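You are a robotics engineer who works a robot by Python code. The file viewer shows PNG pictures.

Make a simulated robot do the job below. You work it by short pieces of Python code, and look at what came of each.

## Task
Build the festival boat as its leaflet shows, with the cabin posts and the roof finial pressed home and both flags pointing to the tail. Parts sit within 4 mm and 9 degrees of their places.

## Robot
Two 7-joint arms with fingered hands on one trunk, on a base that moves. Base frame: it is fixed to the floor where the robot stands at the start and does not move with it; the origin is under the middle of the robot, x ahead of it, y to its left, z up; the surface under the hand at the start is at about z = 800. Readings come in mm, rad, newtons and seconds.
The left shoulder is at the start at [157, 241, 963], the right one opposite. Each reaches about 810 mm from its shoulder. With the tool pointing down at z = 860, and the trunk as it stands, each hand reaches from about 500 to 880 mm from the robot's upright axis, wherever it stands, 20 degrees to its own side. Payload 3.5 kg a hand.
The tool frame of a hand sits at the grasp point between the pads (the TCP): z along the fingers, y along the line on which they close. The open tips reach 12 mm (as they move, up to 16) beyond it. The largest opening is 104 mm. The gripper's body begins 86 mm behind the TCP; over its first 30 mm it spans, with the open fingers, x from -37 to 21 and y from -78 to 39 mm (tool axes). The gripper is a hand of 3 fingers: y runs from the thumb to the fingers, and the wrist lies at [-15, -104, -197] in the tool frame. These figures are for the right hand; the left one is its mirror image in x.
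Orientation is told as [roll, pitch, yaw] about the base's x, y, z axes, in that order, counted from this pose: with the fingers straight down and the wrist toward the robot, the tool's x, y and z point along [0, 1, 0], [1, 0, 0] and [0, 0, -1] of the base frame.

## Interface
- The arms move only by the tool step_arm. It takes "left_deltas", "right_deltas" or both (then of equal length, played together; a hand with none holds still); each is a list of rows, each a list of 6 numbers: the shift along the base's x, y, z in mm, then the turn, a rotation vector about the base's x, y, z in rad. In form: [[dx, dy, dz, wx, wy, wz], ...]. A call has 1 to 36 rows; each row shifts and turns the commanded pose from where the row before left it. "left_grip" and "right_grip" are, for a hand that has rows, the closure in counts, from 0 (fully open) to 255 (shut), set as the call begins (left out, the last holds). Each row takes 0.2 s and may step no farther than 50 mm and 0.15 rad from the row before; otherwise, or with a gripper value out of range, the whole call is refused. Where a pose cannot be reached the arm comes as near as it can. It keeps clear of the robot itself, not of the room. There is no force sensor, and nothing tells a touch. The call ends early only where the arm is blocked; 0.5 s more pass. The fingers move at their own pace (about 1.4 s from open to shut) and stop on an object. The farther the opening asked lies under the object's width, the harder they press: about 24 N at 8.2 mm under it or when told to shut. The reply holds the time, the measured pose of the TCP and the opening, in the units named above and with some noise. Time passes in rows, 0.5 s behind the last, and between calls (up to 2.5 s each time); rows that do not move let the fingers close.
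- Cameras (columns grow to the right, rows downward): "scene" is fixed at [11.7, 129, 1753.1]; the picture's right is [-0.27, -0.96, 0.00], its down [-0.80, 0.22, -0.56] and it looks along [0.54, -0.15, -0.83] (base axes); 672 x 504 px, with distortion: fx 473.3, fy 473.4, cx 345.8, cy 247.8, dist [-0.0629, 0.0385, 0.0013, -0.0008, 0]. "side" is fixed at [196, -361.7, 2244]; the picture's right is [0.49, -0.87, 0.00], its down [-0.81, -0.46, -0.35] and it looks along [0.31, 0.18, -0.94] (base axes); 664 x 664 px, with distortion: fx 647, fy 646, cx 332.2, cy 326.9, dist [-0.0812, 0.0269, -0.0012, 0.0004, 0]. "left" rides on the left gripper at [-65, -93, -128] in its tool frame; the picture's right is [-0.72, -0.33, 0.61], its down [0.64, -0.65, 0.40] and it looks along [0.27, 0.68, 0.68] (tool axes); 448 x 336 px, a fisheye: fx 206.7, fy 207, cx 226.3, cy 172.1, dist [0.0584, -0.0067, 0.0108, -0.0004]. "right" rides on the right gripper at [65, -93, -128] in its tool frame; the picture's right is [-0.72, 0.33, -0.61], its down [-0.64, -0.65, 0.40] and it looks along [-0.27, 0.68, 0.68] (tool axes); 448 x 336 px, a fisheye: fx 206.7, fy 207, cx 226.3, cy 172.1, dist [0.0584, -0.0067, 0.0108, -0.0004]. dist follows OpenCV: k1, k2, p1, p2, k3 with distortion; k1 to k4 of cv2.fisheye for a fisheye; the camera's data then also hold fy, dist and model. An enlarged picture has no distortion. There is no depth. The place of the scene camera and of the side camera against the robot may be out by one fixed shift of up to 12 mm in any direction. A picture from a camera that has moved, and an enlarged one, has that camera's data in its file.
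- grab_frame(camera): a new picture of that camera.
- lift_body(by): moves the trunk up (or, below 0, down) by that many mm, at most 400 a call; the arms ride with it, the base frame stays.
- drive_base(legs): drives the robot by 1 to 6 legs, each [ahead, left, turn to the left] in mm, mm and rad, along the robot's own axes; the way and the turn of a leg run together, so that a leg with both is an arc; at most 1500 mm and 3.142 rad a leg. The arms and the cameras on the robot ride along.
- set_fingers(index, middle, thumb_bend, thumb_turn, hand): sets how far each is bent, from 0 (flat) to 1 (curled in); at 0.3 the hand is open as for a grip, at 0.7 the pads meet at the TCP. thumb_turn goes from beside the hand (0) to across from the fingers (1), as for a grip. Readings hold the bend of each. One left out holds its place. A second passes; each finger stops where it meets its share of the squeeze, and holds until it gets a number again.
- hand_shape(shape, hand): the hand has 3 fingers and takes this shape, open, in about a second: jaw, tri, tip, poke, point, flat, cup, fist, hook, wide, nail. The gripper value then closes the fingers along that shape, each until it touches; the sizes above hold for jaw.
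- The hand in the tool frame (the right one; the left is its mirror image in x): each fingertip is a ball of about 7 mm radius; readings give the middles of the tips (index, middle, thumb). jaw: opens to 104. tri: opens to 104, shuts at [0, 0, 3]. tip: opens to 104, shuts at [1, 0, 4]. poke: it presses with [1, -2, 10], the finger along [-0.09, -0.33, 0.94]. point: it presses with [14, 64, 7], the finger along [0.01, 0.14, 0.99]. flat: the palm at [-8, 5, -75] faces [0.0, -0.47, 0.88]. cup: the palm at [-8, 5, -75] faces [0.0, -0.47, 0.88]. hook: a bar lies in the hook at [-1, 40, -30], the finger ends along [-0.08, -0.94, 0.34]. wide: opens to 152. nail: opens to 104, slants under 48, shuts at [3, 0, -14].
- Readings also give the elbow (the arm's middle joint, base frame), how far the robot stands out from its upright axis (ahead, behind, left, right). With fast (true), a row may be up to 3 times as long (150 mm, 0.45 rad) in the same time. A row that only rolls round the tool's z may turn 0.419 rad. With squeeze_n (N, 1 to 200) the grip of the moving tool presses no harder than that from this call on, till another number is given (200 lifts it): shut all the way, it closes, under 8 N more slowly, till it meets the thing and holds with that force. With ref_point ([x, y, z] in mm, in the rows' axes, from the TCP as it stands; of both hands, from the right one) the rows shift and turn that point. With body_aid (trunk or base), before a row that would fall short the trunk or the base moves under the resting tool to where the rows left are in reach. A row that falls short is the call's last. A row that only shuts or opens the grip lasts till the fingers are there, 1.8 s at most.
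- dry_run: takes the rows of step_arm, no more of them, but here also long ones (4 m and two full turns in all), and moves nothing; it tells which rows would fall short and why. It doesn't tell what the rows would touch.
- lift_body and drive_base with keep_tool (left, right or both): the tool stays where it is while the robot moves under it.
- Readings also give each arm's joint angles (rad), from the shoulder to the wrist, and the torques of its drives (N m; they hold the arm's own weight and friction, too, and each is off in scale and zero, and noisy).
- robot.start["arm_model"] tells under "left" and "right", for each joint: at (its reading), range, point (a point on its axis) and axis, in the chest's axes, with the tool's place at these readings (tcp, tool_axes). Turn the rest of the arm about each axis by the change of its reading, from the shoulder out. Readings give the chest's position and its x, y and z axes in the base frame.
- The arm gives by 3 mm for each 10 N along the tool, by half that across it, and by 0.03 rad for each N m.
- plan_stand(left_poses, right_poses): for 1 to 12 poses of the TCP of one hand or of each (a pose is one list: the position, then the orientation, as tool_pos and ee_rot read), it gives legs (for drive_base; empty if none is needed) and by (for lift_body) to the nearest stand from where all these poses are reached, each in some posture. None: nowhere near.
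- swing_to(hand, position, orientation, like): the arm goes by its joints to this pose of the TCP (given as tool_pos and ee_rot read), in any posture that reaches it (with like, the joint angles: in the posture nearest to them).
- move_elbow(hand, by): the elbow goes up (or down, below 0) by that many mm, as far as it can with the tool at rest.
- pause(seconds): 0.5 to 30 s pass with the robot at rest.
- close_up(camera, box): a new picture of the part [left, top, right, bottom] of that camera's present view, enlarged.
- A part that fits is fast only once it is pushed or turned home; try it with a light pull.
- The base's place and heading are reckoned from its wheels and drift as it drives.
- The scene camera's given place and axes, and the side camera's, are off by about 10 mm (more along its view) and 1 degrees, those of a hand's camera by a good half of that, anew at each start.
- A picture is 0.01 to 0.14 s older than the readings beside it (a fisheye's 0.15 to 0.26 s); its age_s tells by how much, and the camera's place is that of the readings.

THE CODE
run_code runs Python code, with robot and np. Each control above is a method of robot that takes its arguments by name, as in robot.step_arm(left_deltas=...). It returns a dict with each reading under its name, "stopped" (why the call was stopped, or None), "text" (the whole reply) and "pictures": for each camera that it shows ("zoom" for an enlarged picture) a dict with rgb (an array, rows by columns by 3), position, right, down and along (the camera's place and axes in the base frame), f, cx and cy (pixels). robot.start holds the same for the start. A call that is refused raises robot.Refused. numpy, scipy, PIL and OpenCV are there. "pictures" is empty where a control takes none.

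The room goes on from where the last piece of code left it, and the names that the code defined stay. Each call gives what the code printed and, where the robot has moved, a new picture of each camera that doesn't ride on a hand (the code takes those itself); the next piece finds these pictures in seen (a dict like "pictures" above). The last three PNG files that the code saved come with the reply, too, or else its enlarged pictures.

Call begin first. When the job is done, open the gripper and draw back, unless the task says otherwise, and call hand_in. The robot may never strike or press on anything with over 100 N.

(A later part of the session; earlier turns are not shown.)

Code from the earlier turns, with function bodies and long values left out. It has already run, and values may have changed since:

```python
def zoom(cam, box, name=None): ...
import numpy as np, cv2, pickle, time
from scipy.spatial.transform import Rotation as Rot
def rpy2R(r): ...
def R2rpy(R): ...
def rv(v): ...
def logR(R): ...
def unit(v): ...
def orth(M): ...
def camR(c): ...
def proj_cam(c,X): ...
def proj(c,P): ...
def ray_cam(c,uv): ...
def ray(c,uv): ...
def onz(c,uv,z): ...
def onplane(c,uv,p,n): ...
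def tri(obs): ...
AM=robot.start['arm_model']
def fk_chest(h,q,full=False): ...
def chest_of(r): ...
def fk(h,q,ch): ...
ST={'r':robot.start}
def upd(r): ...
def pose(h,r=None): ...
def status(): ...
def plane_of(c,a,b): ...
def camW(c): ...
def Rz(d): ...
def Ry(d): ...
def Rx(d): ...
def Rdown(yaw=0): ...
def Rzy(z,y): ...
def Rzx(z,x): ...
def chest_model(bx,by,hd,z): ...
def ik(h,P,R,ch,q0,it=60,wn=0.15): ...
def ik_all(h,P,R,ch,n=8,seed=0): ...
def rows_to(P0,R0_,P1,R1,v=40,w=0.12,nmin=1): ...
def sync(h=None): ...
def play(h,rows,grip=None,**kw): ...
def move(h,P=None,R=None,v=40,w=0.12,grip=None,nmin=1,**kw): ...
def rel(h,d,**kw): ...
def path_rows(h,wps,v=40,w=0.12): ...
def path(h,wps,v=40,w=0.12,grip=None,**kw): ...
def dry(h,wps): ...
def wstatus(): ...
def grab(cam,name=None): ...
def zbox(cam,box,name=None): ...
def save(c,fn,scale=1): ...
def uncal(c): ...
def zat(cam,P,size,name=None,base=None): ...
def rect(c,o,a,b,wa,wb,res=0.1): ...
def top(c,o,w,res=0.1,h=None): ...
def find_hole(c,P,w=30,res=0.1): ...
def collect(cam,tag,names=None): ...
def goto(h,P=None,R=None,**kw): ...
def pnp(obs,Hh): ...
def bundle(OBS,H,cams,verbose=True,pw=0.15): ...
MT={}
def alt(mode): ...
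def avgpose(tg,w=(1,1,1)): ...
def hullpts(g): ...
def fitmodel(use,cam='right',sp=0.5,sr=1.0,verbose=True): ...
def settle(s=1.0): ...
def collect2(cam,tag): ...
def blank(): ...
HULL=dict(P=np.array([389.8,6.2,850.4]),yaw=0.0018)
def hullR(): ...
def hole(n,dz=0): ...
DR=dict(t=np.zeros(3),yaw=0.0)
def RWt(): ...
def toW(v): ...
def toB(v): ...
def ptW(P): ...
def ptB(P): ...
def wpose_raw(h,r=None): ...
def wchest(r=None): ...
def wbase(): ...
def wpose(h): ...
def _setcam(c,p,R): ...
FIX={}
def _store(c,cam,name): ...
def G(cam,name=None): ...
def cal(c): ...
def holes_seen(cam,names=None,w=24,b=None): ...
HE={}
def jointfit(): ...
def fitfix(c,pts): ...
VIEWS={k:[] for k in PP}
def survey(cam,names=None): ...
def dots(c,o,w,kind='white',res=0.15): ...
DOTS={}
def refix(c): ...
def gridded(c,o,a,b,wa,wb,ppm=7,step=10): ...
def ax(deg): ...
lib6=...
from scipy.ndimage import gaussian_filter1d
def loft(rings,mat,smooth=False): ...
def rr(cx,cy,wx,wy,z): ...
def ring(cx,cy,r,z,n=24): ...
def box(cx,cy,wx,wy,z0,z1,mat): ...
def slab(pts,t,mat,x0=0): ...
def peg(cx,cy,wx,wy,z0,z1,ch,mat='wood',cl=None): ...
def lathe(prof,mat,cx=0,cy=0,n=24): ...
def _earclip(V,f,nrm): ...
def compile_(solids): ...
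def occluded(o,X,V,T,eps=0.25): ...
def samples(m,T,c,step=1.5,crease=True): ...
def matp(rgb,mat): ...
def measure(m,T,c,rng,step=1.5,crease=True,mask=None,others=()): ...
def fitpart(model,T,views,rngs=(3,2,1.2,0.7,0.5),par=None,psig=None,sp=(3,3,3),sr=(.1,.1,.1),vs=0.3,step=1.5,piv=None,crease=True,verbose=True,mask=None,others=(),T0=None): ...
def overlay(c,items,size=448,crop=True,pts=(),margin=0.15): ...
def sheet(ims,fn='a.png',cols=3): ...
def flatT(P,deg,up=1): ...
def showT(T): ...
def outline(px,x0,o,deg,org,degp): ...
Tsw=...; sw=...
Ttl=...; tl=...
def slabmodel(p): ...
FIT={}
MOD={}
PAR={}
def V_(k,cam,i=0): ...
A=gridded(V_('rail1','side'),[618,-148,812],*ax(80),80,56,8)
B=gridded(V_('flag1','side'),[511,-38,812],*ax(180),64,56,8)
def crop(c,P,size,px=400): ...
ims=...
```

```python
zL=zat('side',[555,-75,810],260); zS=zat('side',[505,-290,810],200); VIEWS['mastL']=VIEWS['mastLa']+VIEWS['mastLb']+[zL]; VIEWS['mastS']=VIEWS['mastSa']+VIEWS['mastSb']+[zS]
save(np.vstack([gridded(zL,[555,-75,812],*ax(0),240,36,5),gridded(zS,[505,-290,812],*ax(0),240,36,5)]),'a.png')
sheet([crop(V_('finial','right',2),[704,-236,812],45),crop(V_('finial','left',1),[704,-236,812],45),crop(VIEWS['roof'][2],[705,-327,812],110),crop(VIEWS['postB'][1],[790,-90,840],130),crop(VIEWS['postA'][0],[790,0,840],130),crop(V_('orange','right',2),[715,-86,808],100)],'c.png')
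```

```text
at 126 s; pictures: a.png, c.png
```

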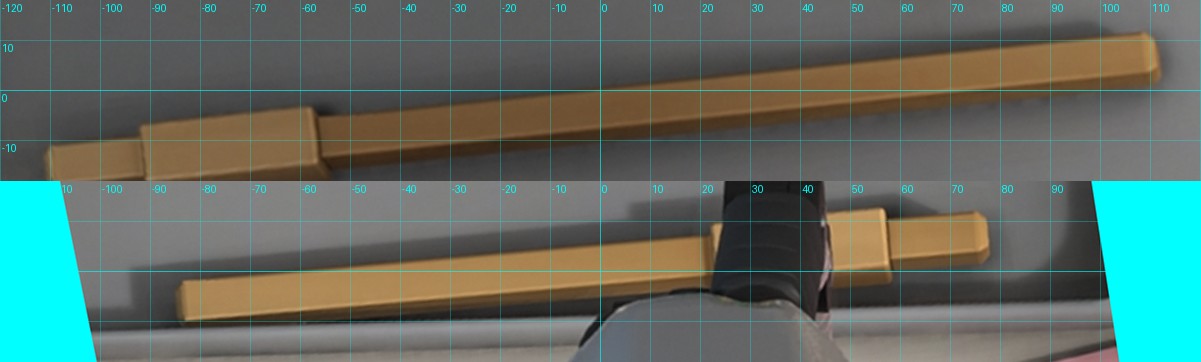

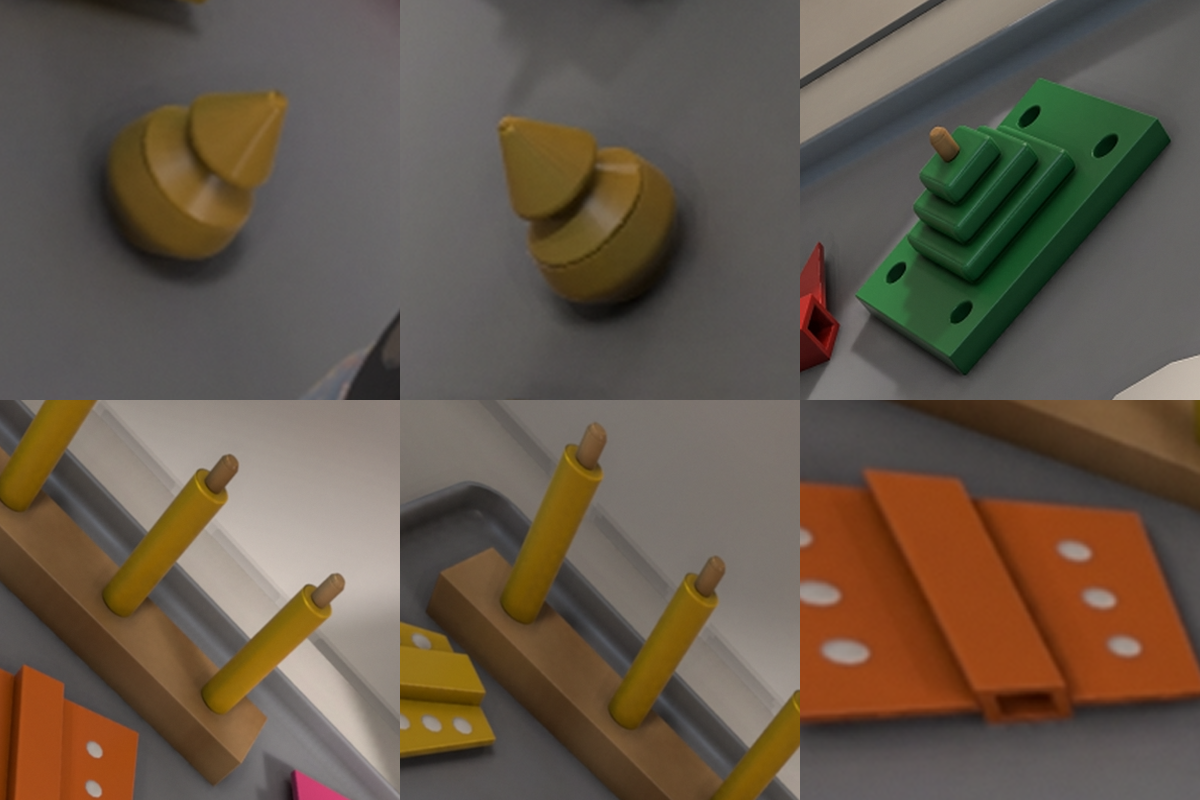

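```python
lib7 = r'''
def railmodel(p):
    L,t,h1,h2,h3,pl,ch,cl=p
    return [box(0,0,t,L,0,h1,'yellow'),box(0,0,t,L,h2,h3,'yellow')]+[box(0,y,4,4,h1,h2,'yellow') for y in(-30,-18,-6,6,18,30)]+[peg(0,y,6,6,0,-pl,ch,cl=cl) for y in(-24,24)]
def mastmodel(p):
    L,hc,wc,w,pl,ch,cl=p
    return [peg(0,0,8,8,0,-pl,1.3,cl=1.7),box(0,0,wc,wc,0,hc,'wood'),peg(0,0,w,w,hc,L,ch,cl=cl)]
def sailmodel(mat):
    def f(p):
        H,wb,wt,t,w,b=p; e=(w-b)/2; k=(w+b)/4
        return [slab([(s*w/2,0),(s*wb,0),(s*wt,H),(s*w/2,H)],t,mat) for s in(-1,1)]+[tube(w,b,0,H,mat)]
    return f
def tube(w,b,z0,z1,mat):
    V=np.vstack([rr(0,0,w,w,z0),rr(0,0,w,w,z1),rr(0,0,b,b,z1),rr(0,0,b,b,z0)]); F=[]
    for k in range(4):
        for i in range(4): j=(i+1)%4; k2=(k+1)%4; F.append([k*4+i,k*4+j,k2*4+j,k2*4+i])
    return dict(V=V,F=F,mat=mat,smooth=False)
def flagmodel(p):
    w,h,H,t,z0,z1,yt,zt=p
    return [tube(w,8.9,0,H,'red'),box(0,0,9,9,h,H-.01,'red'),slab([(w/2,z0),(yt,zt),(w/2,z1)],t,'red')]
def postmodel(p):
    r,H,rp,hp=p
    return [lathe([(r,0),(r,H)],'yellow'),lathe([(rp,H),(rp,H+hp-1.5),(rp-1,H+hp)],'wood')]
def finmodel(p):
    return [lathe([(p[0],0),(p[1],p[2]),(p[3],p[4]),(p[5],p[6]),(p[7],p[8]),(p[9],p[10]),(p[11],p[10]+.01),(1,p[12])],'gold')]
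def roofmodel(p):
    return [box(0,0,p[0],p[1],0,p[2],'green'),box(0,0,p[3],p[4],p[2],p[5],'green'),box(0,0,p[6],p[7],p[5],p[8],'green'),box(0,0,p[9],p[10],p[8],p[11],'green'),lathe([(p[12],p[11]),(p[12],p[13]-1.2),(p[12]-.9,p[13])],'wood')]
def hd(T): return np.degrees(np.arctan2(T[1][1,2],T[1][0,2]))
'''
open('lib7.py','w').write(lib7); exec(lib7)
def fitshape(k,fn,T,par,psig,vk=None,rngs=(3,2,1.2,0.8,0.6,0.5),**kw):
    T,info=fitpart(fn,T,VIEWS[vk or k],rngs=rngs,par=par,psig=psig,**kw); print(k,info['par'],'hd',hd(T).round(1)); showT(T)
    FIT[k]=T; PAR[k]=info['par']; MOD[k]=compile_(fn(info['par']))
def along(P,deg,d): return np.array(P,float)+d*ax(deg)[1]
a,b=ax(80); fitshape('rail1',railmodel,flatT(np.array([618,-148,808.3])+a*-2.5+b*-6.3,84.8),[68,8,4,16,22,13,1.2,2],1)
fitshape('mastL',mastmodel,flatT([555-13.5,-75+92,810.3],-84.5),[203,35,12,8,20,1,1.5],[3,1,1,1,1,.5,.5])
fitshape('mastS',mastmodel,flatT([505+5,-290-57,810.3],94.3),[141,35,12,8,20,1,1.5],[3,1,1,1,1,.5,.5])
for k,mat,p in [('orange','orange',[60,38,33,3,14,8.8]),('pink1','pink',[50,33,27,3,14,8.8]),('pink2','pink',[50,33,27,3,14,8.8]),('y1','yellow',[40,27,19,3,14,8.8]),('y2','yellow',[40,27,19,3,14,8.8])]:
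    c=np.mean(DOTS[k],0); c[2]=811.3; d0=dict(orange=-151,pink1=124,pink2=-57.9,y1=-29.2,y2=69.6)[k]; best=None
    for d in (d0,d0+180):
        T,info=fitpart(compile_(sailmodel(mat)(p)),flatT(along(c,d,-p[0]/2),d),VIEWS[k],rngs=(1.5,.7),verbose=False)
        if best is None or info['score']>best[0]: best=(info['score'],T)
    fitshape(k,sailmodel(mat),best[1],p,1,rngs=(1.2,.8,.6,.5))
fitshape('flag1',flagmodel,flatT([521.5,-49.5,811.3],180),[14,20,23,3,3,23,37,13],1)
sheet([overlay(VIEWS[k][i],[(MOD[k],FIT[k])],400) for k,i in [('rail1',0),('mastL',1),('mastS',0),('orange',3),('y2',2),('flag1',1)]])
```

```text
fit inl ['ri 414/490', 'ri 338/489', 'ri 383/482', 'ri 337/502', 'ri 383/473', 'le 399/464', 'le 417/465', 'si 407/505', 'sc 398/487'] sd [0.13 0.11 0.17] [0.1  0.05 0.03] shift [0.14 0.43 0.63 0.12 0.17 0.37 0.25 0.13 0.08]
rail1 [67.35  6.69  3.85 15.98 21.81 12.04  1.22  1.88] hd 84.8
  P [ 614.8  -153.21  808.48] x [-0.002, -0.001, 1.0] y [0.996, -0.09, 0.002] z [0.09, 0.996, 0.001]
 fit inl ['ri 183/270', 'ri 215/245', 'ri 205/233', 'ri 231/271', 'le 190/222', 'le 191/199', 'si 192/215', 'sc 190/262', 'ri 287/289', 'ri 218/220', 'ri 145/218', 'ri 192/193', 'ri 240/255', 'le 210/219', 'le 198/208', 'si 189/194', 'sc 219/254', 'si 456/502'] sd [0.09 0.13 0.18] [0.07 0.13 0.03] shift [0.21 0.39 0.27 0.17 0.21 0.35 0.11 0.18 0.14 0.16 0.21 0.07 0.14 0.03 0.11 0.03 0.13 0.13]
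mastL [202.62  34.64  11.42   7.77  20.23   1.08   1.86] hd -83.9
  P [540.92  15.37 810.52] x [0.002, -0.011, 1.0] y [-0.994, -0.107, 0.001] z [0.107, -0.994, -0.011]
 fit inl ['ri 147/228', 'ri 211/220', 'le 229/298', 'le 188/208', 'si 155/226', 'sc 253/299', 'ri 225/260', 'ri 218/225', 'ri 146/188', 'ri 187/206', 'le 341/378', 'le 244/272', 'si 154/170', 'sc 223/274', 'si 294/376'] sd [0.09 0.13 0.17] [0.06 0.13 0.02] shift [0.24 0.23 0.2  0.11 0.12 0.05 0.25 0.15 0.32 0.13 0.14 0.15 0.06 0.11 0.18]
mastS [142.66  33.99  11.54   7.87  20.06   1.14   1.53] hd 94.7
  P [ 510.43 -347.36  811.27] x [-0.004, 0.019, 1.0] y [0.997, 0.082, 0.003] z [-0.082, 0.996, -0.019]
 fit inl ['ri 391/430', 'ri 387/426', 'ri 310/387', 'ri 374/433', 'le 416/422', 'le 357/422', 'si 374/425', 'sc 409/423'] sd [0.18 0.11 0.19] [0.05 0.05 0.03] shift [0.2  0.75 0.58 0.16 0.34 0.41 0.1  0.04]
orange [59.54 37.88 32.89  2.4  13.82  9.19] hd -150.9
  P [736.16 -69.73 811.66] x [-0.005, -0.001, 1.0] y [-0.487, 0.873, -0.001] z [-0.873, -0.487, -0.005]
 fit inl ['ri 348/366', 'ri 263/280', 'ri 348/365', 'ri 343/364', 'le 307/361', 'le 174/358', 'si 267/364', 'sc 319/360'] sd [0.15 0.13 0.2 ] [0.07 0.07 0.04] shift [0.13 0.66 0.36 0.21 0.3  0.37 0.12 0.13]
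pink1 [49.76 32.66 26.74  2.49 13.73  8.93] hd 124.1
  P [643.64 -10.16 811.5 ] x [-0.007, -0.004, 1.0] y [0.828, 0.561, 0.008] z [-0.561, 0.828, -0.0]
 fit inl ['ri 305/363', 'ri 326/369', 'le 306/378', 'si 305/365', 'sc 357/371'] sd [0.25 0.14 0.27] [0.1  0.08 0.07] shift [0.34 0.68 0.25 0.18 0.14]
pink2 [49.81 32.69 26.72  2.5  13.74  8.95] hd -57.8
  P [ 775.78 -172.6   811.58] x [-0.006, -0.005, 1.0] y [-0.846, -0.533, -0.008] z [0.533, -0.846, -0.002]
 fit inl ['ri 251/297', 'ri 293/306', 'ri 231/299', 'si 218/303', 'sc 261/308'] sd [0.23 0.2  0.27] [0.11 0.1  0.08] shift [0.36 0.65 0.22 0.09 0.15]
y1 [39.79 26.69 18.79  2.38 13.65  9.14] hd -29.1
  P [712.4   28.91 811.3 ] x [-0.005, -0.008, 1.0] y [-0.486, -0.874, -0.01] z [0.874, -0.486, 0.0]
 fit inl ['ri 280/303', 'ri 232/296', 'ri 275/304', 'le 255/285', 'le 253/285', 'si 248/301', 'sc 234/284'] sd [0.19 0.13 0.22] [0.09 0.09 0.06] shift [0.3  0.64 0.14 0.34 0.2  0.13 0.15]
y2 [39.77 26.72 18.86  2.37 13.78  8.98] hd 69.5
  P [ 697.92 -202.18  811.45] x [-0.009, 0.003, 1.0] y [0.936, -0.351, 0.01] z [0.351, 0.937, 0.0]
 fit inl ['ri 103/165', 'ri 110/128', 'ri 116/119', 'ri 107/175', 'le 138/206', 'le 139/185', 'si 144/204', 'sc 134/204'] sd [0.13 0.13 0.24] [0.22 0.26 0.21] shift [0.25 0.3  0.36 0.2  0.2  0.42 0.04 0.08]
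flag1 [13.63 20.   22.57  2.8   1.13 21.7  37.31 11.62] hd -179.4
  P [522.8  -49.4  811.42] x [-0.008, -0.003, 1.0] y [-0.011, 1.0, 0.003] z [-1.0, -0.011, -0.008]
at 126 s; pictures: a.png
```

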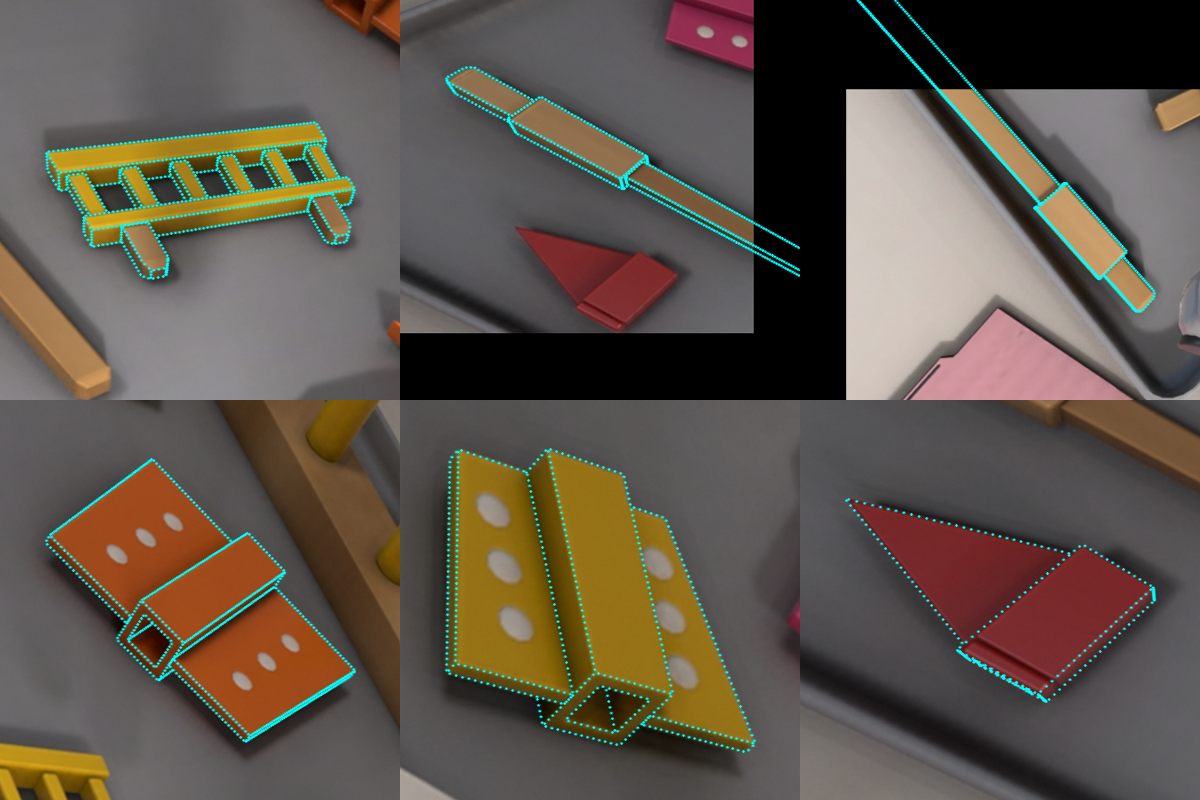

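```python
def search_fit(m,cands,views,rngs=(3,1.5,.7),**kw):
    best=None
    for T in cands:
        try: T2,info=fitpart(m,T,views,rngs=rngs,verbose=False,**kw)
        except Exception as e: continue
        if best is None or info['score']>best[0]: best=(info['score'],T2,info)
    return best[1]
def upT(P,deg=0): return np.asarray(P,float),Rz(deg)
z1=zbox('side',[270,215,380,325]); z2=zbox('side',[185,210,295,320])
# rail2, flag2
pa,pb=onz(z1,(381,163),808),onz(z1,(496,178),808); d=pb-pa
T=flatT((pa+pb)/2,np.degrees(np.arctan2(d[1],d[0]))+90); MOD['rail2']=MOD['rail1']
FIT['rail2'],_=fitpart(MOD['rail2'],T,VIEWS['rail2']); print('rail2',hd(FIT['rail2'])); showT(FIT['rail2'])
pa=onz(z1,(399,268),811); MOD['flag2']=MOD['flag1']
T=search_fit(MOD['flag2'],[flatT(pa,d) for d in(-10,0,10)],VIEWS['flag2']); FIT['flag2'],_=fitpart(MOD['flag2'],T,VIEWS['flag2']); print('flag2',hd(FIT['flag2'])); showT(FIT['flag2'])
# roof
hs=[onz(z1,uv,813) for uv in[(406,329),(490,427),(411,483),(328,384)]]; c=np.mean(hs,0); d=hs[1]-hs[0]; print(np.linalg.norm(d),np.linalg.norm(hs[2]-hs[1])); c[2]=804.4
fitshape('roof',roofmodel,upT(c,np.degrees(np.arctan2(d[1],d[0]))-90),[60,74,9,34,40,15,24,28,21,16,16,27,2.5,36],2,sr=(.01,.01,.1),sp=(3,3,.3),rngs=(3,3,2,1.2,.8,.6,.5))
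c=onz(z1,(189,381),810); c[2]=804.4
fitshape('finial',finmodel,upT(c),[6,8.5,4,9,8,7.5,12,4,15,3.5,17,6,27],1.5,sr=(.01,.01,.001),sp=(3,3,.3),rngs=(3,2,2,1.2,.8,.6,.5),step=.8)
for i,uv in enumerate([(134,135),(241,148),(347,161),(455,174)]):
    c=onz(z2,uv,820); vk='postA' if i<2 else 'postB'
    fitshape('post%d'%i,postmodel,upT(c),[6,52,3,10],[1,4,1,2],vk=vk,sr=(.02,.02,.001),rngs=(4,3,2,1.2,.8,.6,.5),step=1)
sheet([overlay(VIEWS[v][i],[(MOD[k],FIT[k])],400) for k,v,i in [('rail2','rail2',0),('flag2','flag2',0),('roof','roof',2),('finial','finial',2),('post0','postA',0),('post3','postB',1)]])
```

```text
fit inl ['ri 350/474', 'le 326/445', 'si 391/519', 'sc 413/490'] sd [0.29 0.2  0.3 ] [0.08 0.12 0.08] shift [0.71 0.41 0.19 0.29]
rail2 0.3294429434465912
  P [ 812.89 -317.91  808.69] x [-0.005, 0.001, 1.0] y [0.006, -1.0, 0.001] z [1.0, 0.006, 0.005]
 fit inl ['ri 170/184', 'le 160/181', 'le 158/181', 'si 152/184', 'sc 172/184'] sd [0.26 0.21 0.27] [0.14 0.19 0.13] shift [0.67 0.32 0.19 0.21 0.23]
flag2 -0.8016323229298354
  P [ 765.57 -308.03  811.46] x [-0.001, -0.007, 1.0] y [-0.014, -1.0, -0.007] z [1.0, -0.014, 0.001]
54.955141748390666 40.17970647784329
 fit inl ['ri 309/546', 'le 401/601', 'le 417/604', 'si 559/668', 'sc 477/635'] sd [0.19 0.18 0.2 ] [0.06 0.06 0.05] shift [0.75 0.53 0.21 0.11 0.07]
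roof [59.81 77.21  7.56 34.98 38.97 14.23 25.68 27.97 21.14 16.6  17.09 28.11  2.47 36.59] hd 179.5
  P [ 705.28 -322.25  804.58] x [-0.734, 0.679, -0.001] y [-0.679, -0.734, -0.001] z [-0.002, 0.0, 1.0]
 fit inl ['ri 95/98', 'ri 88/94', 'ri 81/96', 'le 83/96', 'le 84/97', 'si 66/76', 'sc 91/101'] sd [0.2  0.13 0.26] [0.21 0.31 0.06] shift [0.28 0.61 0.16 0.25 0.16 0.13 0.15]
finial [ 5.31  8.64  4.76  8.77  6.4   7.92 10.33  3.64 14.68  3.5  16.21  5.92 25.14] hd 165.5
  P [ 703.55 -233.11  804.23] x [1.0, -0.0, 0.002] y [0.0, 1.0, -0.0] z [-0.002, 0.0, 1.0]
 fit inl ['ri 164/193', 'ri 162/192', 'si 182/200', 'sc 184/196'] sd [0.31 0.19 0.34] [0.07 0.13 0.06] shift [0.6  0.42 0.07 0.17]
post0 [ 5.97 52.03  2.96  9.98] hd -139.9
  P [782.89  19.83 819.93] x [1.0, -0.0, 0.0] y [0.0, 1.0, 0.0] z [-0.0, -0.0, 1.0]
 fit inl ['ri 170/192', 'ri 167/192', 'si 183/200', 'sc 183/197'] sd [0.31 0.18 0.35] [0.07 0.14 0.06] shift [0.63 0.39 0.09 0.21]
post1 [ 5.96 52.03  2.94  9.97] hd 58.9
  P [784.23 -25.21 819.95] x [1.0, 0.0, -0.0] y [-0.0, 1.0, -0.001] z [0.0, 0.001, 1.0]
 fit inl ['ri 160/193', 'ri 172/192', 'ri 150/193', 'ri 170/192', 'si 181/200', 'sc 177/196'] sd [0.28 0.16 0.29] [0.07 0.13 0.06] shift [0.31 0.78 0.75 0.06 0.15 0.15]
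post2 [ 5.89 51.98  2.93  9.95] hd 16.6
  P [785.1  -70.13 820.37] x [1.0, -0.0, -0.004] y [0.0, 1.0, -0.001] z [0.004, 0.001, 1.0]
 fit inl ['ri 169/192', 'ri 177/193', 'ri 141/193', 'ri 169/192', 'si 180/199', 'sc 175/196'] sd [0.29 0.14 0.3 ] [0.05 0.13 0.06] shift [0.29 0.77 0.78 0.04 0.1  0.2 ]
post3 [ 5.9  52.06  2.94  9.98] hd 39.4
  P [ 786.62 -115.1   820.22] x [1.0, 0.0, -0.002] y [-0.0, 1.0, -0.001] z [0.002, 0.001, 1.0]
at 126 s; pictures: a.png
```

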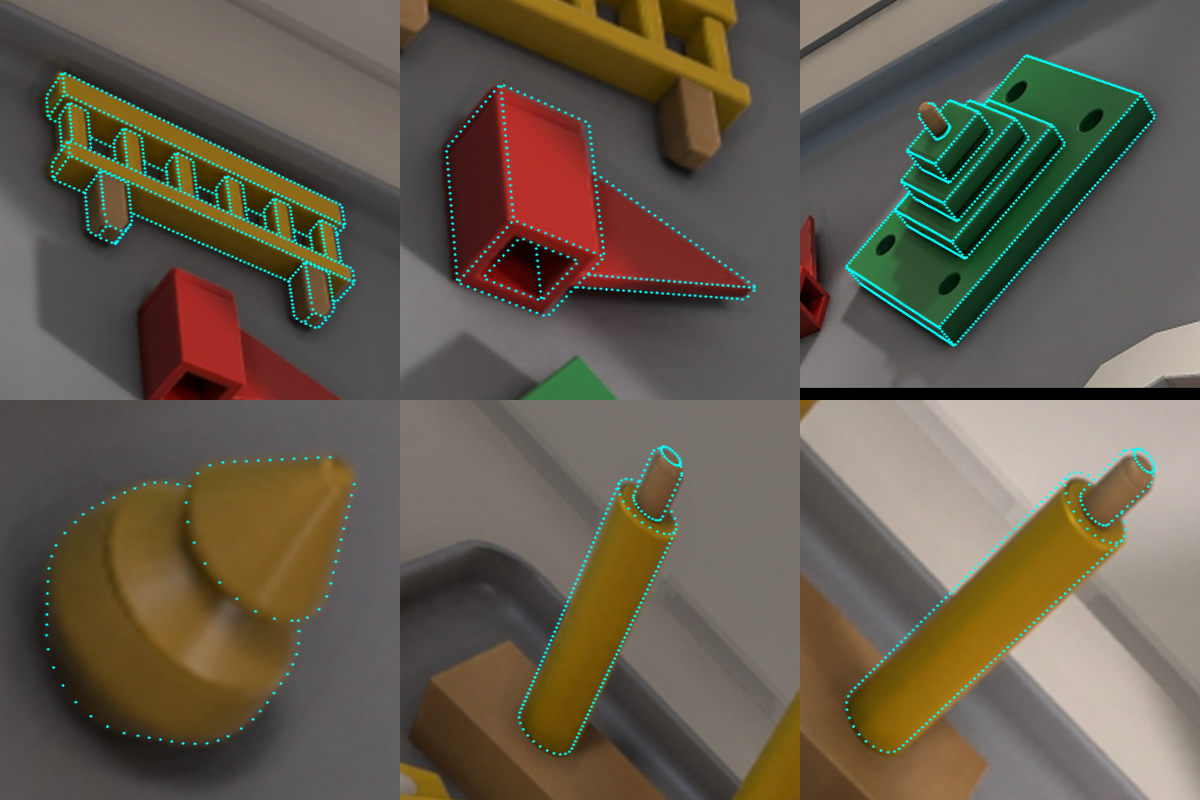

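```python
import pickle
def savestate(): pickle.dump(dict(FIT=FIT,PAR=PAR,MOD=MOD,HE=HE,MT=MT,FIX=FIX,HULL=HULL,DR=DR),open('state.pkl','wb'))
savestate()
Rh=Rzx([0.35,1,0],[0,0,1])
wps=[([420,-150,1020],Rdown(60)),([430,-40,1000],Rh)]
sync('right'); print(dry('right',wps))
path('right',wps); goto('left',[450,200,960],Rdown(-75)); settle(); wstatus()
def handviews(h,cams,size=130,px=400,off=(0,0,-25)):
    P,R=wpose(h); out=[]; tips=np.array(ST['r'][h+'_fingertips'])@R.T+P
    for cam in cams:
        z=zat(cam,P+R@np.array(off,float),size)
        if z is not None: out.append(z)
    return out,tips
zs,tips=handviews('right',['side','scene','left'],200)
sheet([overlay(z,[],448,crop=False,pts=tips) for z in zs])
```

```text
every row is in reach
right fingertips at the last pose, as now bent (base frame): [[475.0, 123.0, 1006.0], [476.0, 124.0, 989.0], [358.0, 119.0, 1000.0]]
left [449.6  199.84 960.84] x [ 0.96  0.26 -0.  ] y [ 0.26 -0.96  0.  ] z [-0. -0. -1.] w 103.5 
   q [ 1.83  0.85 -1.76  1.64  2.03 -0.92 -0.69] elb [ 216.99  477.07 1189.8 ]
right [ 432.67  -38.11 1000.12] x [-0. -0.  1.] y [ 0.94 -0.33  0.  ] z [0.33 0.94 0.  ] w 103.7 
   q [ 1.51  0.89 -2.04  2.16  2.27  0.92  0.56] elb [ 204.15 -430.32 1114.7 ]
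base [-70.43  29.16   0.01] chest [ -18.26   27.85 1174.4 ] t 135.8
at 136 s; pictures: scene, side, a.png
```

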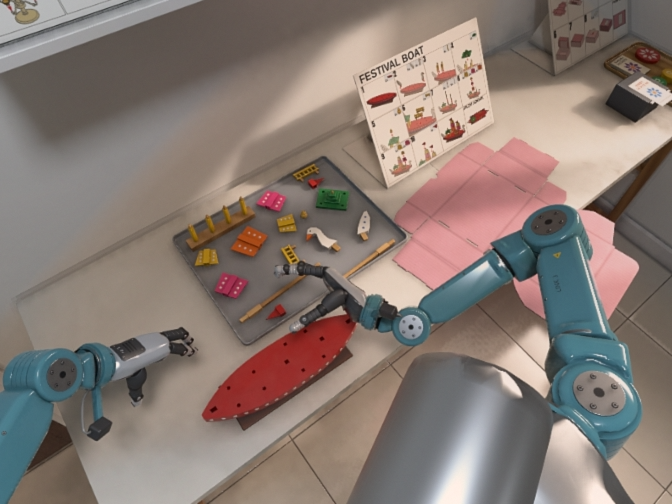

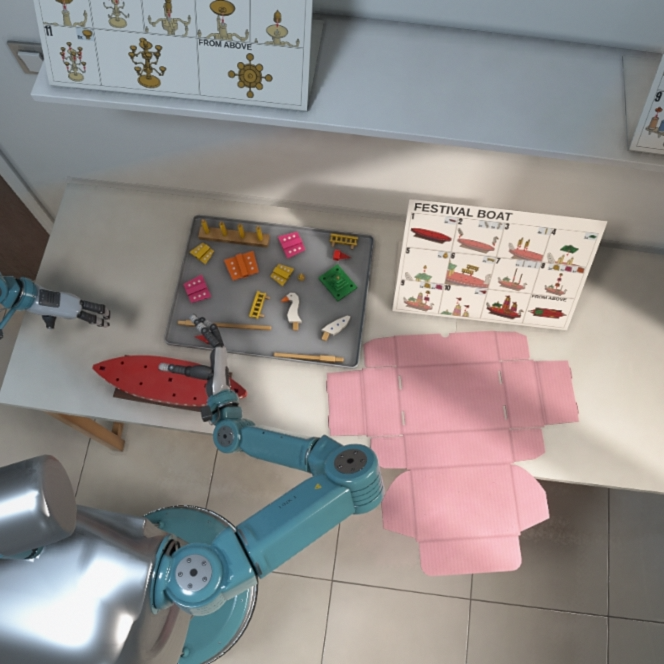

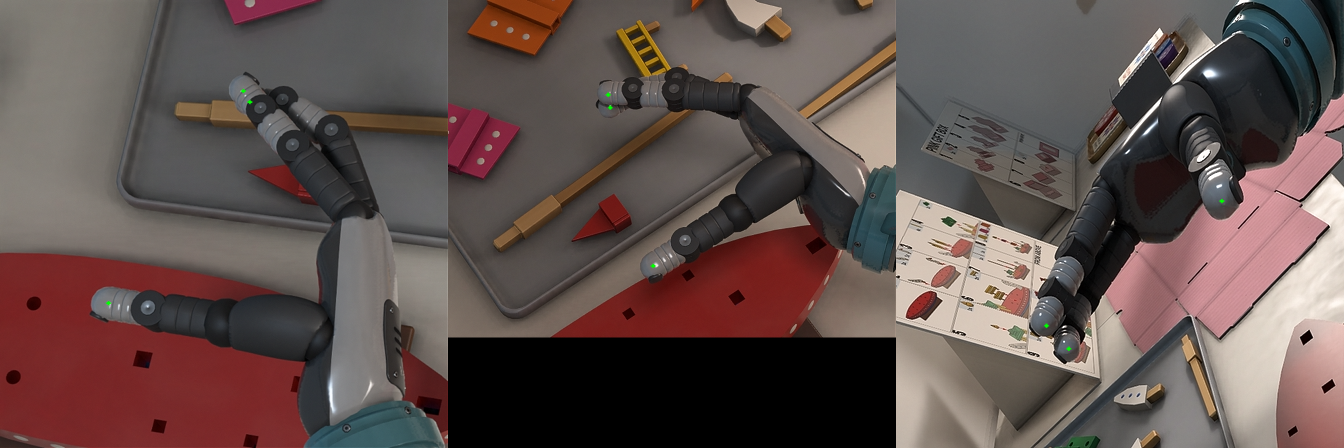

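```python
def grip(h,g,n=1,**kw): return play(h,[[0]*6]*n,grip=g,**kw)
def shape(h,s): return upd(robot.hand_shape(shape=s,hand=h))
TIPS={}; ims=[]; ims2=[]
for s in ['jaw','tip','nail','tri']:
    shape('right',s); TIPS[s]=[]
    for g in [0,60,100,140,170,200,225,255]:
        r=grip('right',g); TIPS[s].append((g,r['right_gripper_width'],np.array(r['right_fingertips']))); print(s,g,r['right_gripper_width'],r['right_fingertips'],r['right_bend'])
        if g==225:
            settle(.5); zs,tips=handviews('right',['side','left'],140,off=(0,0,-35)); P,R=wpose('right')
            ims.append(gridded(zs[0],P+R@np.array([0,0,-35]),R[:,1],-R[:,2],100,100,3.3)); ims2.append(cv2.resize(crop(zs[1],P+R@np.array([0,0,-15]),90),ims[-1].shape[1::-1]))
shape('right','jaw')
sheet(ims+ims2,cols=4)
```

```text
jaw 0 103.7 [[5.2, 57.9, 3.1], [-10.9, 58.4, 3.5], [0.0, -59.2, 2.1]] [0.3, 0.3, 0.3, 0.97]
jaw 60 79.9 [[6.3, 45.9, 4.3], [-11.5, 46.0, 3.9], [0.5, -47.3, 2.6]] [0.4, 0.4, 0.39, 0.99]
jaw 100 62.2 [[6.1, 37.5, 4.1], [-11.0, 37.6, 4.3], [0.8, -39.5, 2.8]] [0.47, 0.46, 0.46, 0.99]
jaw 140 44.8 [[6.0, 29.7, 4.0], [-11.2, 30.0, 3.9], [-0.4, -30.8, 3.3]] [0.52, 0.52, 0.53, 1.0]
jaw 170 34.3 [[5.9, 23.0, 4.0], [-11.3, 23.7, 3.4], [0.1, -23.9, 3.2]] [0.58, 0.57, 0.57, 1.0]
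jaw 200 21.2 [[5.9, 18.5, 4.2], [-11.1, 18.4, 4.5], [0.1, -18.5, 3.4]] [0.61, 0.62, 0.62, 1.0]
jaw 225 11.5 [[5.1, 14.0, 4.0], [-10.5, 12.9, 3.8], [0.1, -13.8, 2.7]] [0.65, 0.65, 0.66, 1.0]
jaw 255 0.0 [[6.0, 2.5, 3.8], [-11.1, 3.6, 2.4], [-0.3, -6.0, 2.0]] [0.7, 0.71, 0.7, 1.0]
tip 0 97.5 [[-0.2, 58.0, 1.4], [-8.6, -4.2, -47.1], [-0.9, -58.4, 0.8]] [0.3, 0.93, 0.35, 0.98]
tip 60 82.1 [[-0.4, 45.9, 4.2], [-8.6, -4.2, -47.1], [0.0, -47.5, 3.8]] [0.39, 0.93, 0.39, 0.99]
tip 100 66.8 [[0.3, 38.3, 4.2], [-8.6, -4.2, -47.1], [-0.2, -40.5, 2.9]] [0.45, 0.93, 0.44, 1.0]
tip 140 45.1 [[-0.4, 30.7, 4.4], [-8.6, -4.2, -47.1], [-0.1, -31.0, 3.3]] [0.52, 0.93, 0.52, 1.0]
tip 170 34.4 [[-0.3, 22.7, 3.4], [-8.6, -4.2, -47.1], [0.5, -24.2, 1.8]] [0.57, 0.93, 0.58, 1.0]
tip 200 21.9 [[0.7, 15.6, 2.9], [-9.2, -3.7, -47.9], [0.0, -15.0, 1.5]] [0.63, 0.94, 0.63, 1.0]
tip 225 12.5 [[1.5, 11.9, 4.5], [-8.5, -3.7, -46.5], [0.4, -13.0, 3.0]] [0.66, 0.93, 0.65, 1.0]
tip 255 0.0 [[2.6, 2.7, 4.0], [-9.8, -4.2, -47.8], [-0.9, -7.2, 3.2]] [0.69, 0.93, 0.7, 1.0]
nail 0 103.5 [[-0.5, 58.5, 1.9], [-8.5, -4.0, -47.4], [0.6, -60.2, 1.2]] [0.3, 0.93, 0.33, 0.97]
nail 60 78.3 [[0.1, 46.2, 4.0], [-8.5, -4.0, -47.4], [0.1, -47.5, 2.8]] [0.4, 0.93, 0.39, 0.99]
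nail 100 63.3 [[0.1, 38.7, -2.7], [-8.5, -4.0, -47.4], [0.1, -39.4, -2.9]] [0.48, 0.93, 0.38, 1.0]
nail 140 42.2 [[1.3, 27.0, -14.0], [-9.3, -3.8, -49.3], [1.5, -28.2, -14.5]] [0.64, 0.94, 0.4, 1.0]
nail 170 34.4 [[2.2, 23.9, -14.6], [-9.3, -4.1, -46.9], [1.3, -24.6, -15.0]] [0.68, 0.93, 0.49, 1.0]
nail 200 23.5 [[3.2, 18.0, -13.9], [-9.3, -4.1, -46.9], [2.2, -19.1, -15.5]] [0.72, 0.93, 0.5, 1.0]
nail 225 12.9 [[2.4, 12.4, -13.8], [-9.3, -4.1, -46.9], [3.3, -13.9, -14.8]] [0.73, 0.93, 0.5, 1.0]
nail 255 0.0 [[3.7, 2.8, -14.3], [-10.1, -4.3, -48.2], [3.3, -6.9, -15.8]] [0.77, 0.94, 0.51, 1.0]
tri 0 102.9 [[8.4, 57.9, 3.4], [-8.9, 58.9, 4.3], [-0.3, -59.7, 0.4]] [0.3, 0.3, 0.3, 0.97]
tri 60 78.8 [[7.7, 46.8, 4.1], [-7.3, 45.7, 3.8], [-0.3, -48.0, 3.1]] [0.4, 0.4, 0.39, 0.98]
tri 100 62.0 [[8.9, 37.5, 4.8], [-8.8, 38.7, 3.4], [0.3, -37.8, 2.7]] [0.46, 0.46, 0.46, 0.99]
tri 140 46.3 [[8.1, 29.9, 4.1], [-8.9, 30.6, 2.3], [0.1, -31.1, 3.3]] [0.52, 0.52, 0.52, 1.0]
tri 170 35.3 [[8.9, 23.5, 3.7], [-9.0, 24.0, 4.2], [0.2, -25.1, 3.1]] [0.57, 0.57, 0.57, 1.0]
tri 200 19.2 [[8.9, 17.1, 3.3], [-9.1, 18.3, 4.4], [-0.1, -17.6, 3.7]] [0.61, 0.62, 0.63, 1.0]
tri 225 11.8 [[9.0, 13.7, 3.4], [-9.2, 13.0, 4.5], [0.9, -13.8, 2.7]] [0.65, 0.65, 0.66, 1.0]
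tri 255 0.0 [[7.6, 3.5, 4.5], [-10.0, 1.8, 3.3], [-0.5, -2.2, 1.3]] [0.71, 0.72, 0.71, 1.0]
at 179 s; pictures: scene, side, a.png
```

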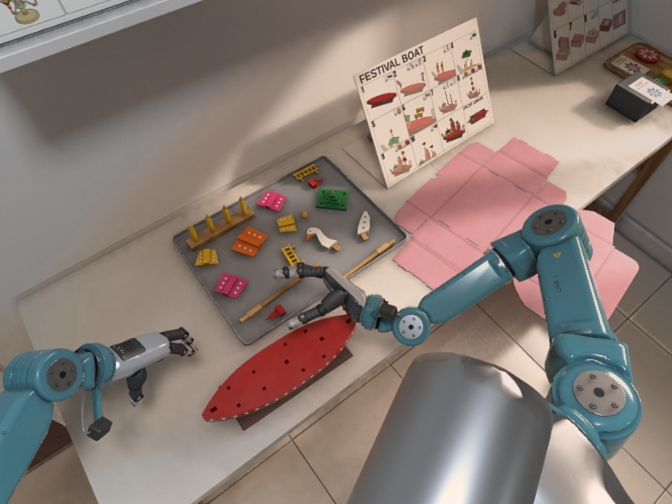

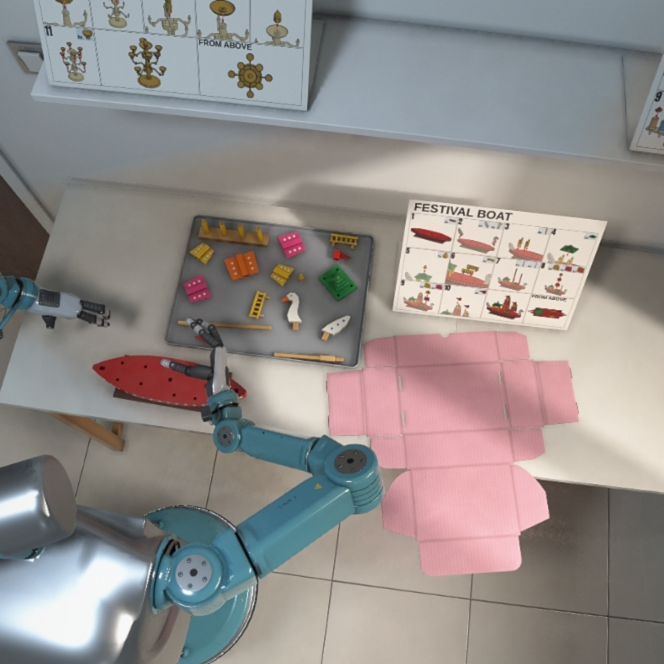

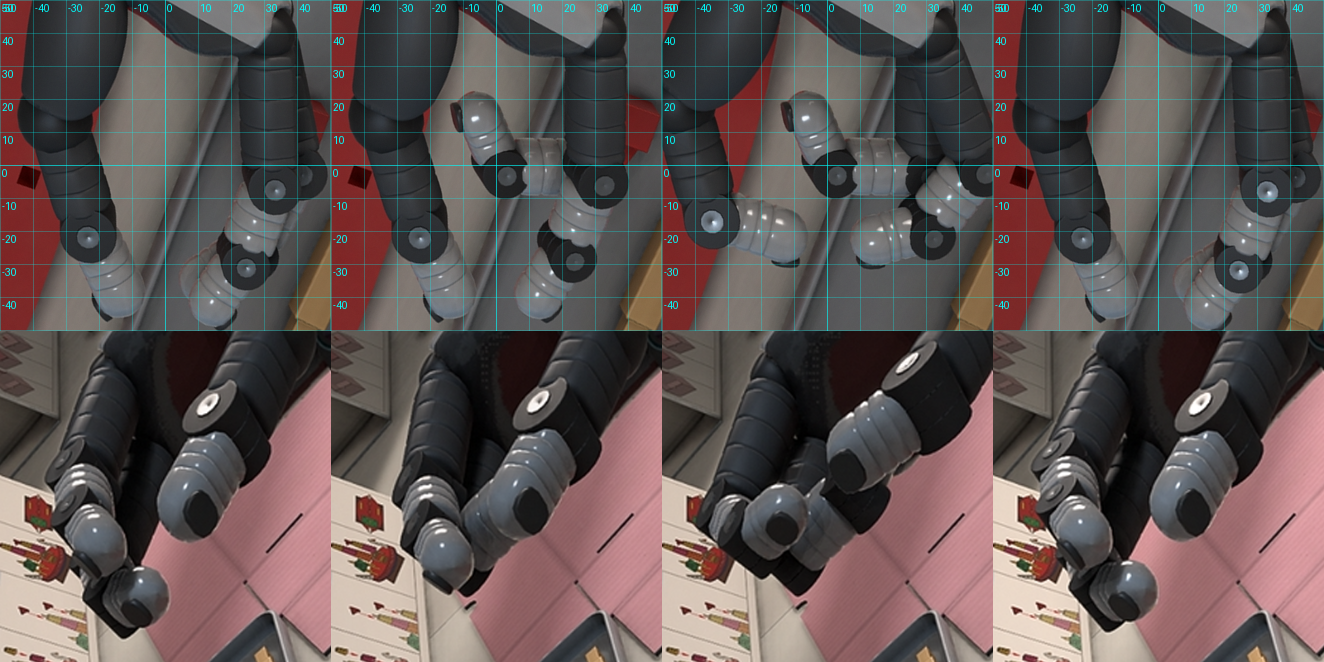

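```python
lib8 = r'''
import warnings; warnings.filterwarnings('ignore')
_Z={h:fk_chest(h,np.zeros(7),True) for h in ['left','right']}
PSI=np.radians(np.arange(0,360,6.))
def aik(h,P,R,ch,psi=PSI):
    "all postures: q (n,7), margin (n), elbow (n,3), wrist"
    P0,Rt0,pts,axs=_Z[h]; s=1 if h=='left' else -1; Sh=pts[1]; a=pts[3]-Sh; a[1]=0; b=pts[5]-pts[3]; b[1]=0
    Pc=ch[1].T@(P-ch[0]); Rc=ch[1].T@R; Wv=Pc+Rc@(Rt0.T@(pts[5]-P0))-Sh; d=np.linalg.norm(Wv); la,lb=np.linalg.norm(a),np.linalg.norm(b)
    cs=(d*d-la*la-lb*lb)/(2*la*lb)
    if abs(cs)>1: return None
    q4=np.arccos(cs)+np.arctan2(a[0],-a[2])-np.arctan2(b[0],-b[2]); R4=rv([0,-q4,0]); v=unit(a+R4@b); u=Wv/d
    k=np.cross(v,u); Ra=rv(unit(k)*np.arctan2(np.linalg.norm(k),v@u))
    Rs=Rot.from_rotvec(psi[:,None]*u)*Rot.from_matrix(Ra); e=Rs.as_euler('YXZ'); el=Rs.apply(a)+Sh
    w=((Rs*Rot.from_matrix(R4)).inv()*Rot.from_matrix(Rc@Rt0.T)).as_euler('ZYZ'); Q=[]
    wr=lambda x:(x+np.pi)%(2*np.pi)-np.pi
    for e_ in (e,np.c_[e[:,0]+np.pi,np.pi-e[:,1],e[:,2]+np.pi]):
        for w_ in (w,np.c_[w[:,0]+np.pi,-w[:,1],w[:,2]+np.pi]):
            Q.append(wr(np.c_[-e_[:,0],s*e_[:,1],s*e_[:,2],np.full(len(psi),q4),s*w_[:,0],-w_[:,1],s*w_[:,2]]))
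    Q=np.vstack(Q); rg=np.array(AM[h]['range']); lo=rg[:,0].copy(); lo[3]=0.35
    m=np.minimum(Q-lo,rg[:,1]-Q).min(1); el=np.tile(el,(4,1)); 
    m=np.minimum(m,np.where(el[:,0]<200,(s*el[:,1]-215)/150,9))
    elw=el@ch[1].T+ch[0]; m=np.minimum(m,np.where(elw[:,0]>220,(elw[:,2]-900)/150,9))
    return Q,m,elw,ch[1]@(Wv+Sh)+ch[0]
def margin(h,P,R,ch):
    o=aik(h,np.asarray(P,float),R,ch)
    return -9 if o is None else o[1].max()
def bestq(h,P,R,ch):
    o=aik(h,np.asarray(P,float),R,ch); i=o[1].argmax(); return o[0][i],o[1][i],o[2][i],o[3]
def stands(reqs,xs=(-200,-130,-70,0,60),ys=range(-400,301,100),hs=(0,),zs=(970,1070,1170),top=5):
    out=[]
    for x in xs:
      for y in ys:
        for hh in hs:
          for z in zs:
            ch=chest_model(x,y,np.radians(hh),z); m=9
            for h,P,R in reqs:
                m=min(m,margin(h,P,R,ch))
                if m<0: break
            out.append((round(float(m),2),x,y,hh,z))
    out.sort(key=lambda t:-t[0]); return out[:top]
def mul(A,B): return A[0]+A[1]@B[0],A[1]@B[1]
def inv(A): return -A[1].T@A[0],A[1].T
def graspT(p,alpha,sy=1,sx=1,roll=0,back=3.5):
    "tool in the part frame: pinch at p along the part's y, coming from its sx*x face, leaning alpha deg toward its top"
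    a=np.radians(alpha); z=-np.array([sx*np.cos(a),0,np.sin(a)]); R=Rzy(z,[0,sy,0]); R=Rx(roll)@R
    return np.asarray(p,float)-back*R[:,2],R
def seat(n,dz=0): return hole(n,dz),hullR()
'''
open('lib8.py','w').write(lib8); exec(lib8)
P,R=wpose('right'); o=aik('right',P,R,wchest()); i=np.abs(o[0]-ST['r']['right_joint angles']).sum(1).argmin(); print(o[0][i],ST['r']['right_joint angles'])
P,R=wpose('left'); o=aik('left',P,R,wchest()); i=np.abs(o[0]-ST['r']['left_joint angles']).sum(1).argmin(); print(o[0][i],ST['r']['left_joint angles'])
t=time.time()
for k,hn,p in [('swan','head',[1.5,-7,25]),('tail','tail',[1.5,16,25])]:
  for h in ['right','left']:
    for sy in (1,-1):
        for al in (15,30,45):
            g=graspT(p,al,sy); A=mul(FIT[k],g); B=mul(seat(hn),g)
            print(k,h,sy,al,'pick',stands([(h,*A)],top=1),'place',stands([(h,*B)],top=1,xs=(-130,-70,0)),'both',stands([(h,*A),(h,*B)],top=1))
print(time.time()-t); blank()
```

```text
[ 1.54  0.89 -2.07  2.16  2.27  0.93  0.58] [1.508, 0.894, -2.044, 2.159, 2.267, 0.915, 0.56]
[ 1.84  0.84 -1.79  1.64  2.05 -0.9  -0.7 ] [1.826, 0.848, -1.759, 1.637, 2.028, -0.915, -0.689]
swan right 1 15 pick [(0.53, 60, 300, 0, 1170)] place [(0.48, 0, -100, 0, 1070)] both [(0.38, 60, 0, 0, 1170)]
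swan right 1 30 pick [(0.39, 0, 300, 0, 970)] place [(0.52, 0, -100, 0, 1070)] both [(0.26, 60, 100, 0, 1170)]
swan right 1 45 pick [(0.32, 60, 300, 0, 970)] place [(0.65, 0, -100, 0, 1170)] both [(0.24, 60, 200, 0, 1070)]
swan right -1 15 pick [(0.75, 60, -200, 0, 970)] place [(0.29, 0, 300, 0, 1170)] both [(-0.0, 60, 0, 0, 1070)]
swan right -1 30 pick [(0.52, 60, -200, 0, 970)] place [(0.26, -130, 300, 0, 970)] both [(0.11, 60, 0, 0, 1070)]
swan right -1 45 pick [(0.14, 60, -100, 0, 970)] place [(0.27, -130, 300, 0, 1070)] both [(-0.0, 60, 0, 0, 970)]
swan left 1 15 pick [(0.79, 60, -300, 0, 1070)] place [(-0.0, 0, -400, 0, 1170)] both [(-0.0, 60, -300, 0, 1070)]
swan left 1 30 pick [(0.63, 60, -300, 0, 1070)] place [(0.03, 0, -400, 0, 1170)] both [(0.12, 60, -300, 0, 1070)]
swan left 1 45 pick [(0.56, 60, -300, 0, 970)] place [(0.15, 0, -400, 0, 1170)] both [(0.14, 60, -300, 0, 970)]
swan left -1 15 pick [(0.23, 60, -400, 0, 1070)] place [(0.49, 0, -200, 0, 1070)] both [(0.23, 60, -400, 0, 1070)]
swan left -1 30 pick [(0.04, 60, -400, 0, 970)] place [(0.53, 0, -200, 0, 1070)] both [(0.04, 60, -400, 0, 970)]
swan left -1 45 pick [(-0.08, 60, -400, 0, 970)] place [(0.64, 0, -200, 0, 1170)] both [(-0.08, 60, -400, 0, 970)]
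tail right 1 15 pick [(0.56, 60, 300, 0, 970)] place [(0.48, 0, 200, 0, 1070)] both [(0.4, 0, 200, 0, 970)]
tail right 1 30 pick [(0.41, 60, 200, 0, 970)] place [(0.53, 0, 300, 0, 1070)] both [(0.41, 60, 200, 0, 970)]
tail right 1 45 pick [(0.29, 60, 100, 0, 970)] place [(0.65, 0, 200, 0, 1170)] both [(0.29, 60, 100, 0, 970)]
tail right -1 15 pick [(0.85, 60, -300, 0, 1070)] place [(-0.2, 0, 300, 0, 1070)] both [(-0.45, 60, 100, 0, 970)]
tail right -1 30 pick [(0.71, 60, -200, 0, 1070)] place [(-0.0, 0, 300, 0, 1070)] both [(-0.29, 60, 100, 0, 970)]
tail right -1 45 pick [(0.55, 60, -300, 0, 970)] place [(0.14, 0, 300, 0, 1070)] both [(-9.0, -200, -400, 0, 970)]
tail left 1 15 pick [(0.76, 60, -400, 0, 1070)] place [(0.42, 0, -400, 0, 1070)] both [(0.38, 0, -400, 0, 970)]
tail left 1 30 pick [(0.53, 60, -400, 0, 970)] place [(0.42, -70, -400, 0, 970)] both [(0.34, 60, -400, 0, 1070)]
tail left 1 45 pick [(0.25, 60, -400, 0, 970)] place [(0.46, -130, -400, 0, 970)] both [(0.23, 60, -400, 0, 970)]
tail left -1 15 pick [(0.22, 60, -400, 0, 1070)] place [(0.46, 0, 200, 0, 1070)] both [(-0.05, 60, -300, 0, 970)]
tail left -1 30 pick [(0.08, 60, -400, 0, 970)] place [(0.54, 0, 100, 0, 1070)] both [(-0.39, 60, -400, 0, 970)]
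tail left -1 45 pick [(-0.21, 60, -400, 0, 970)] place [(0.69, 0, 100, 0, 1170)] both [(-0.21, 60, -400, 0, 970)]
3.1944289207458496
at 181 s; pictures: z.png
```

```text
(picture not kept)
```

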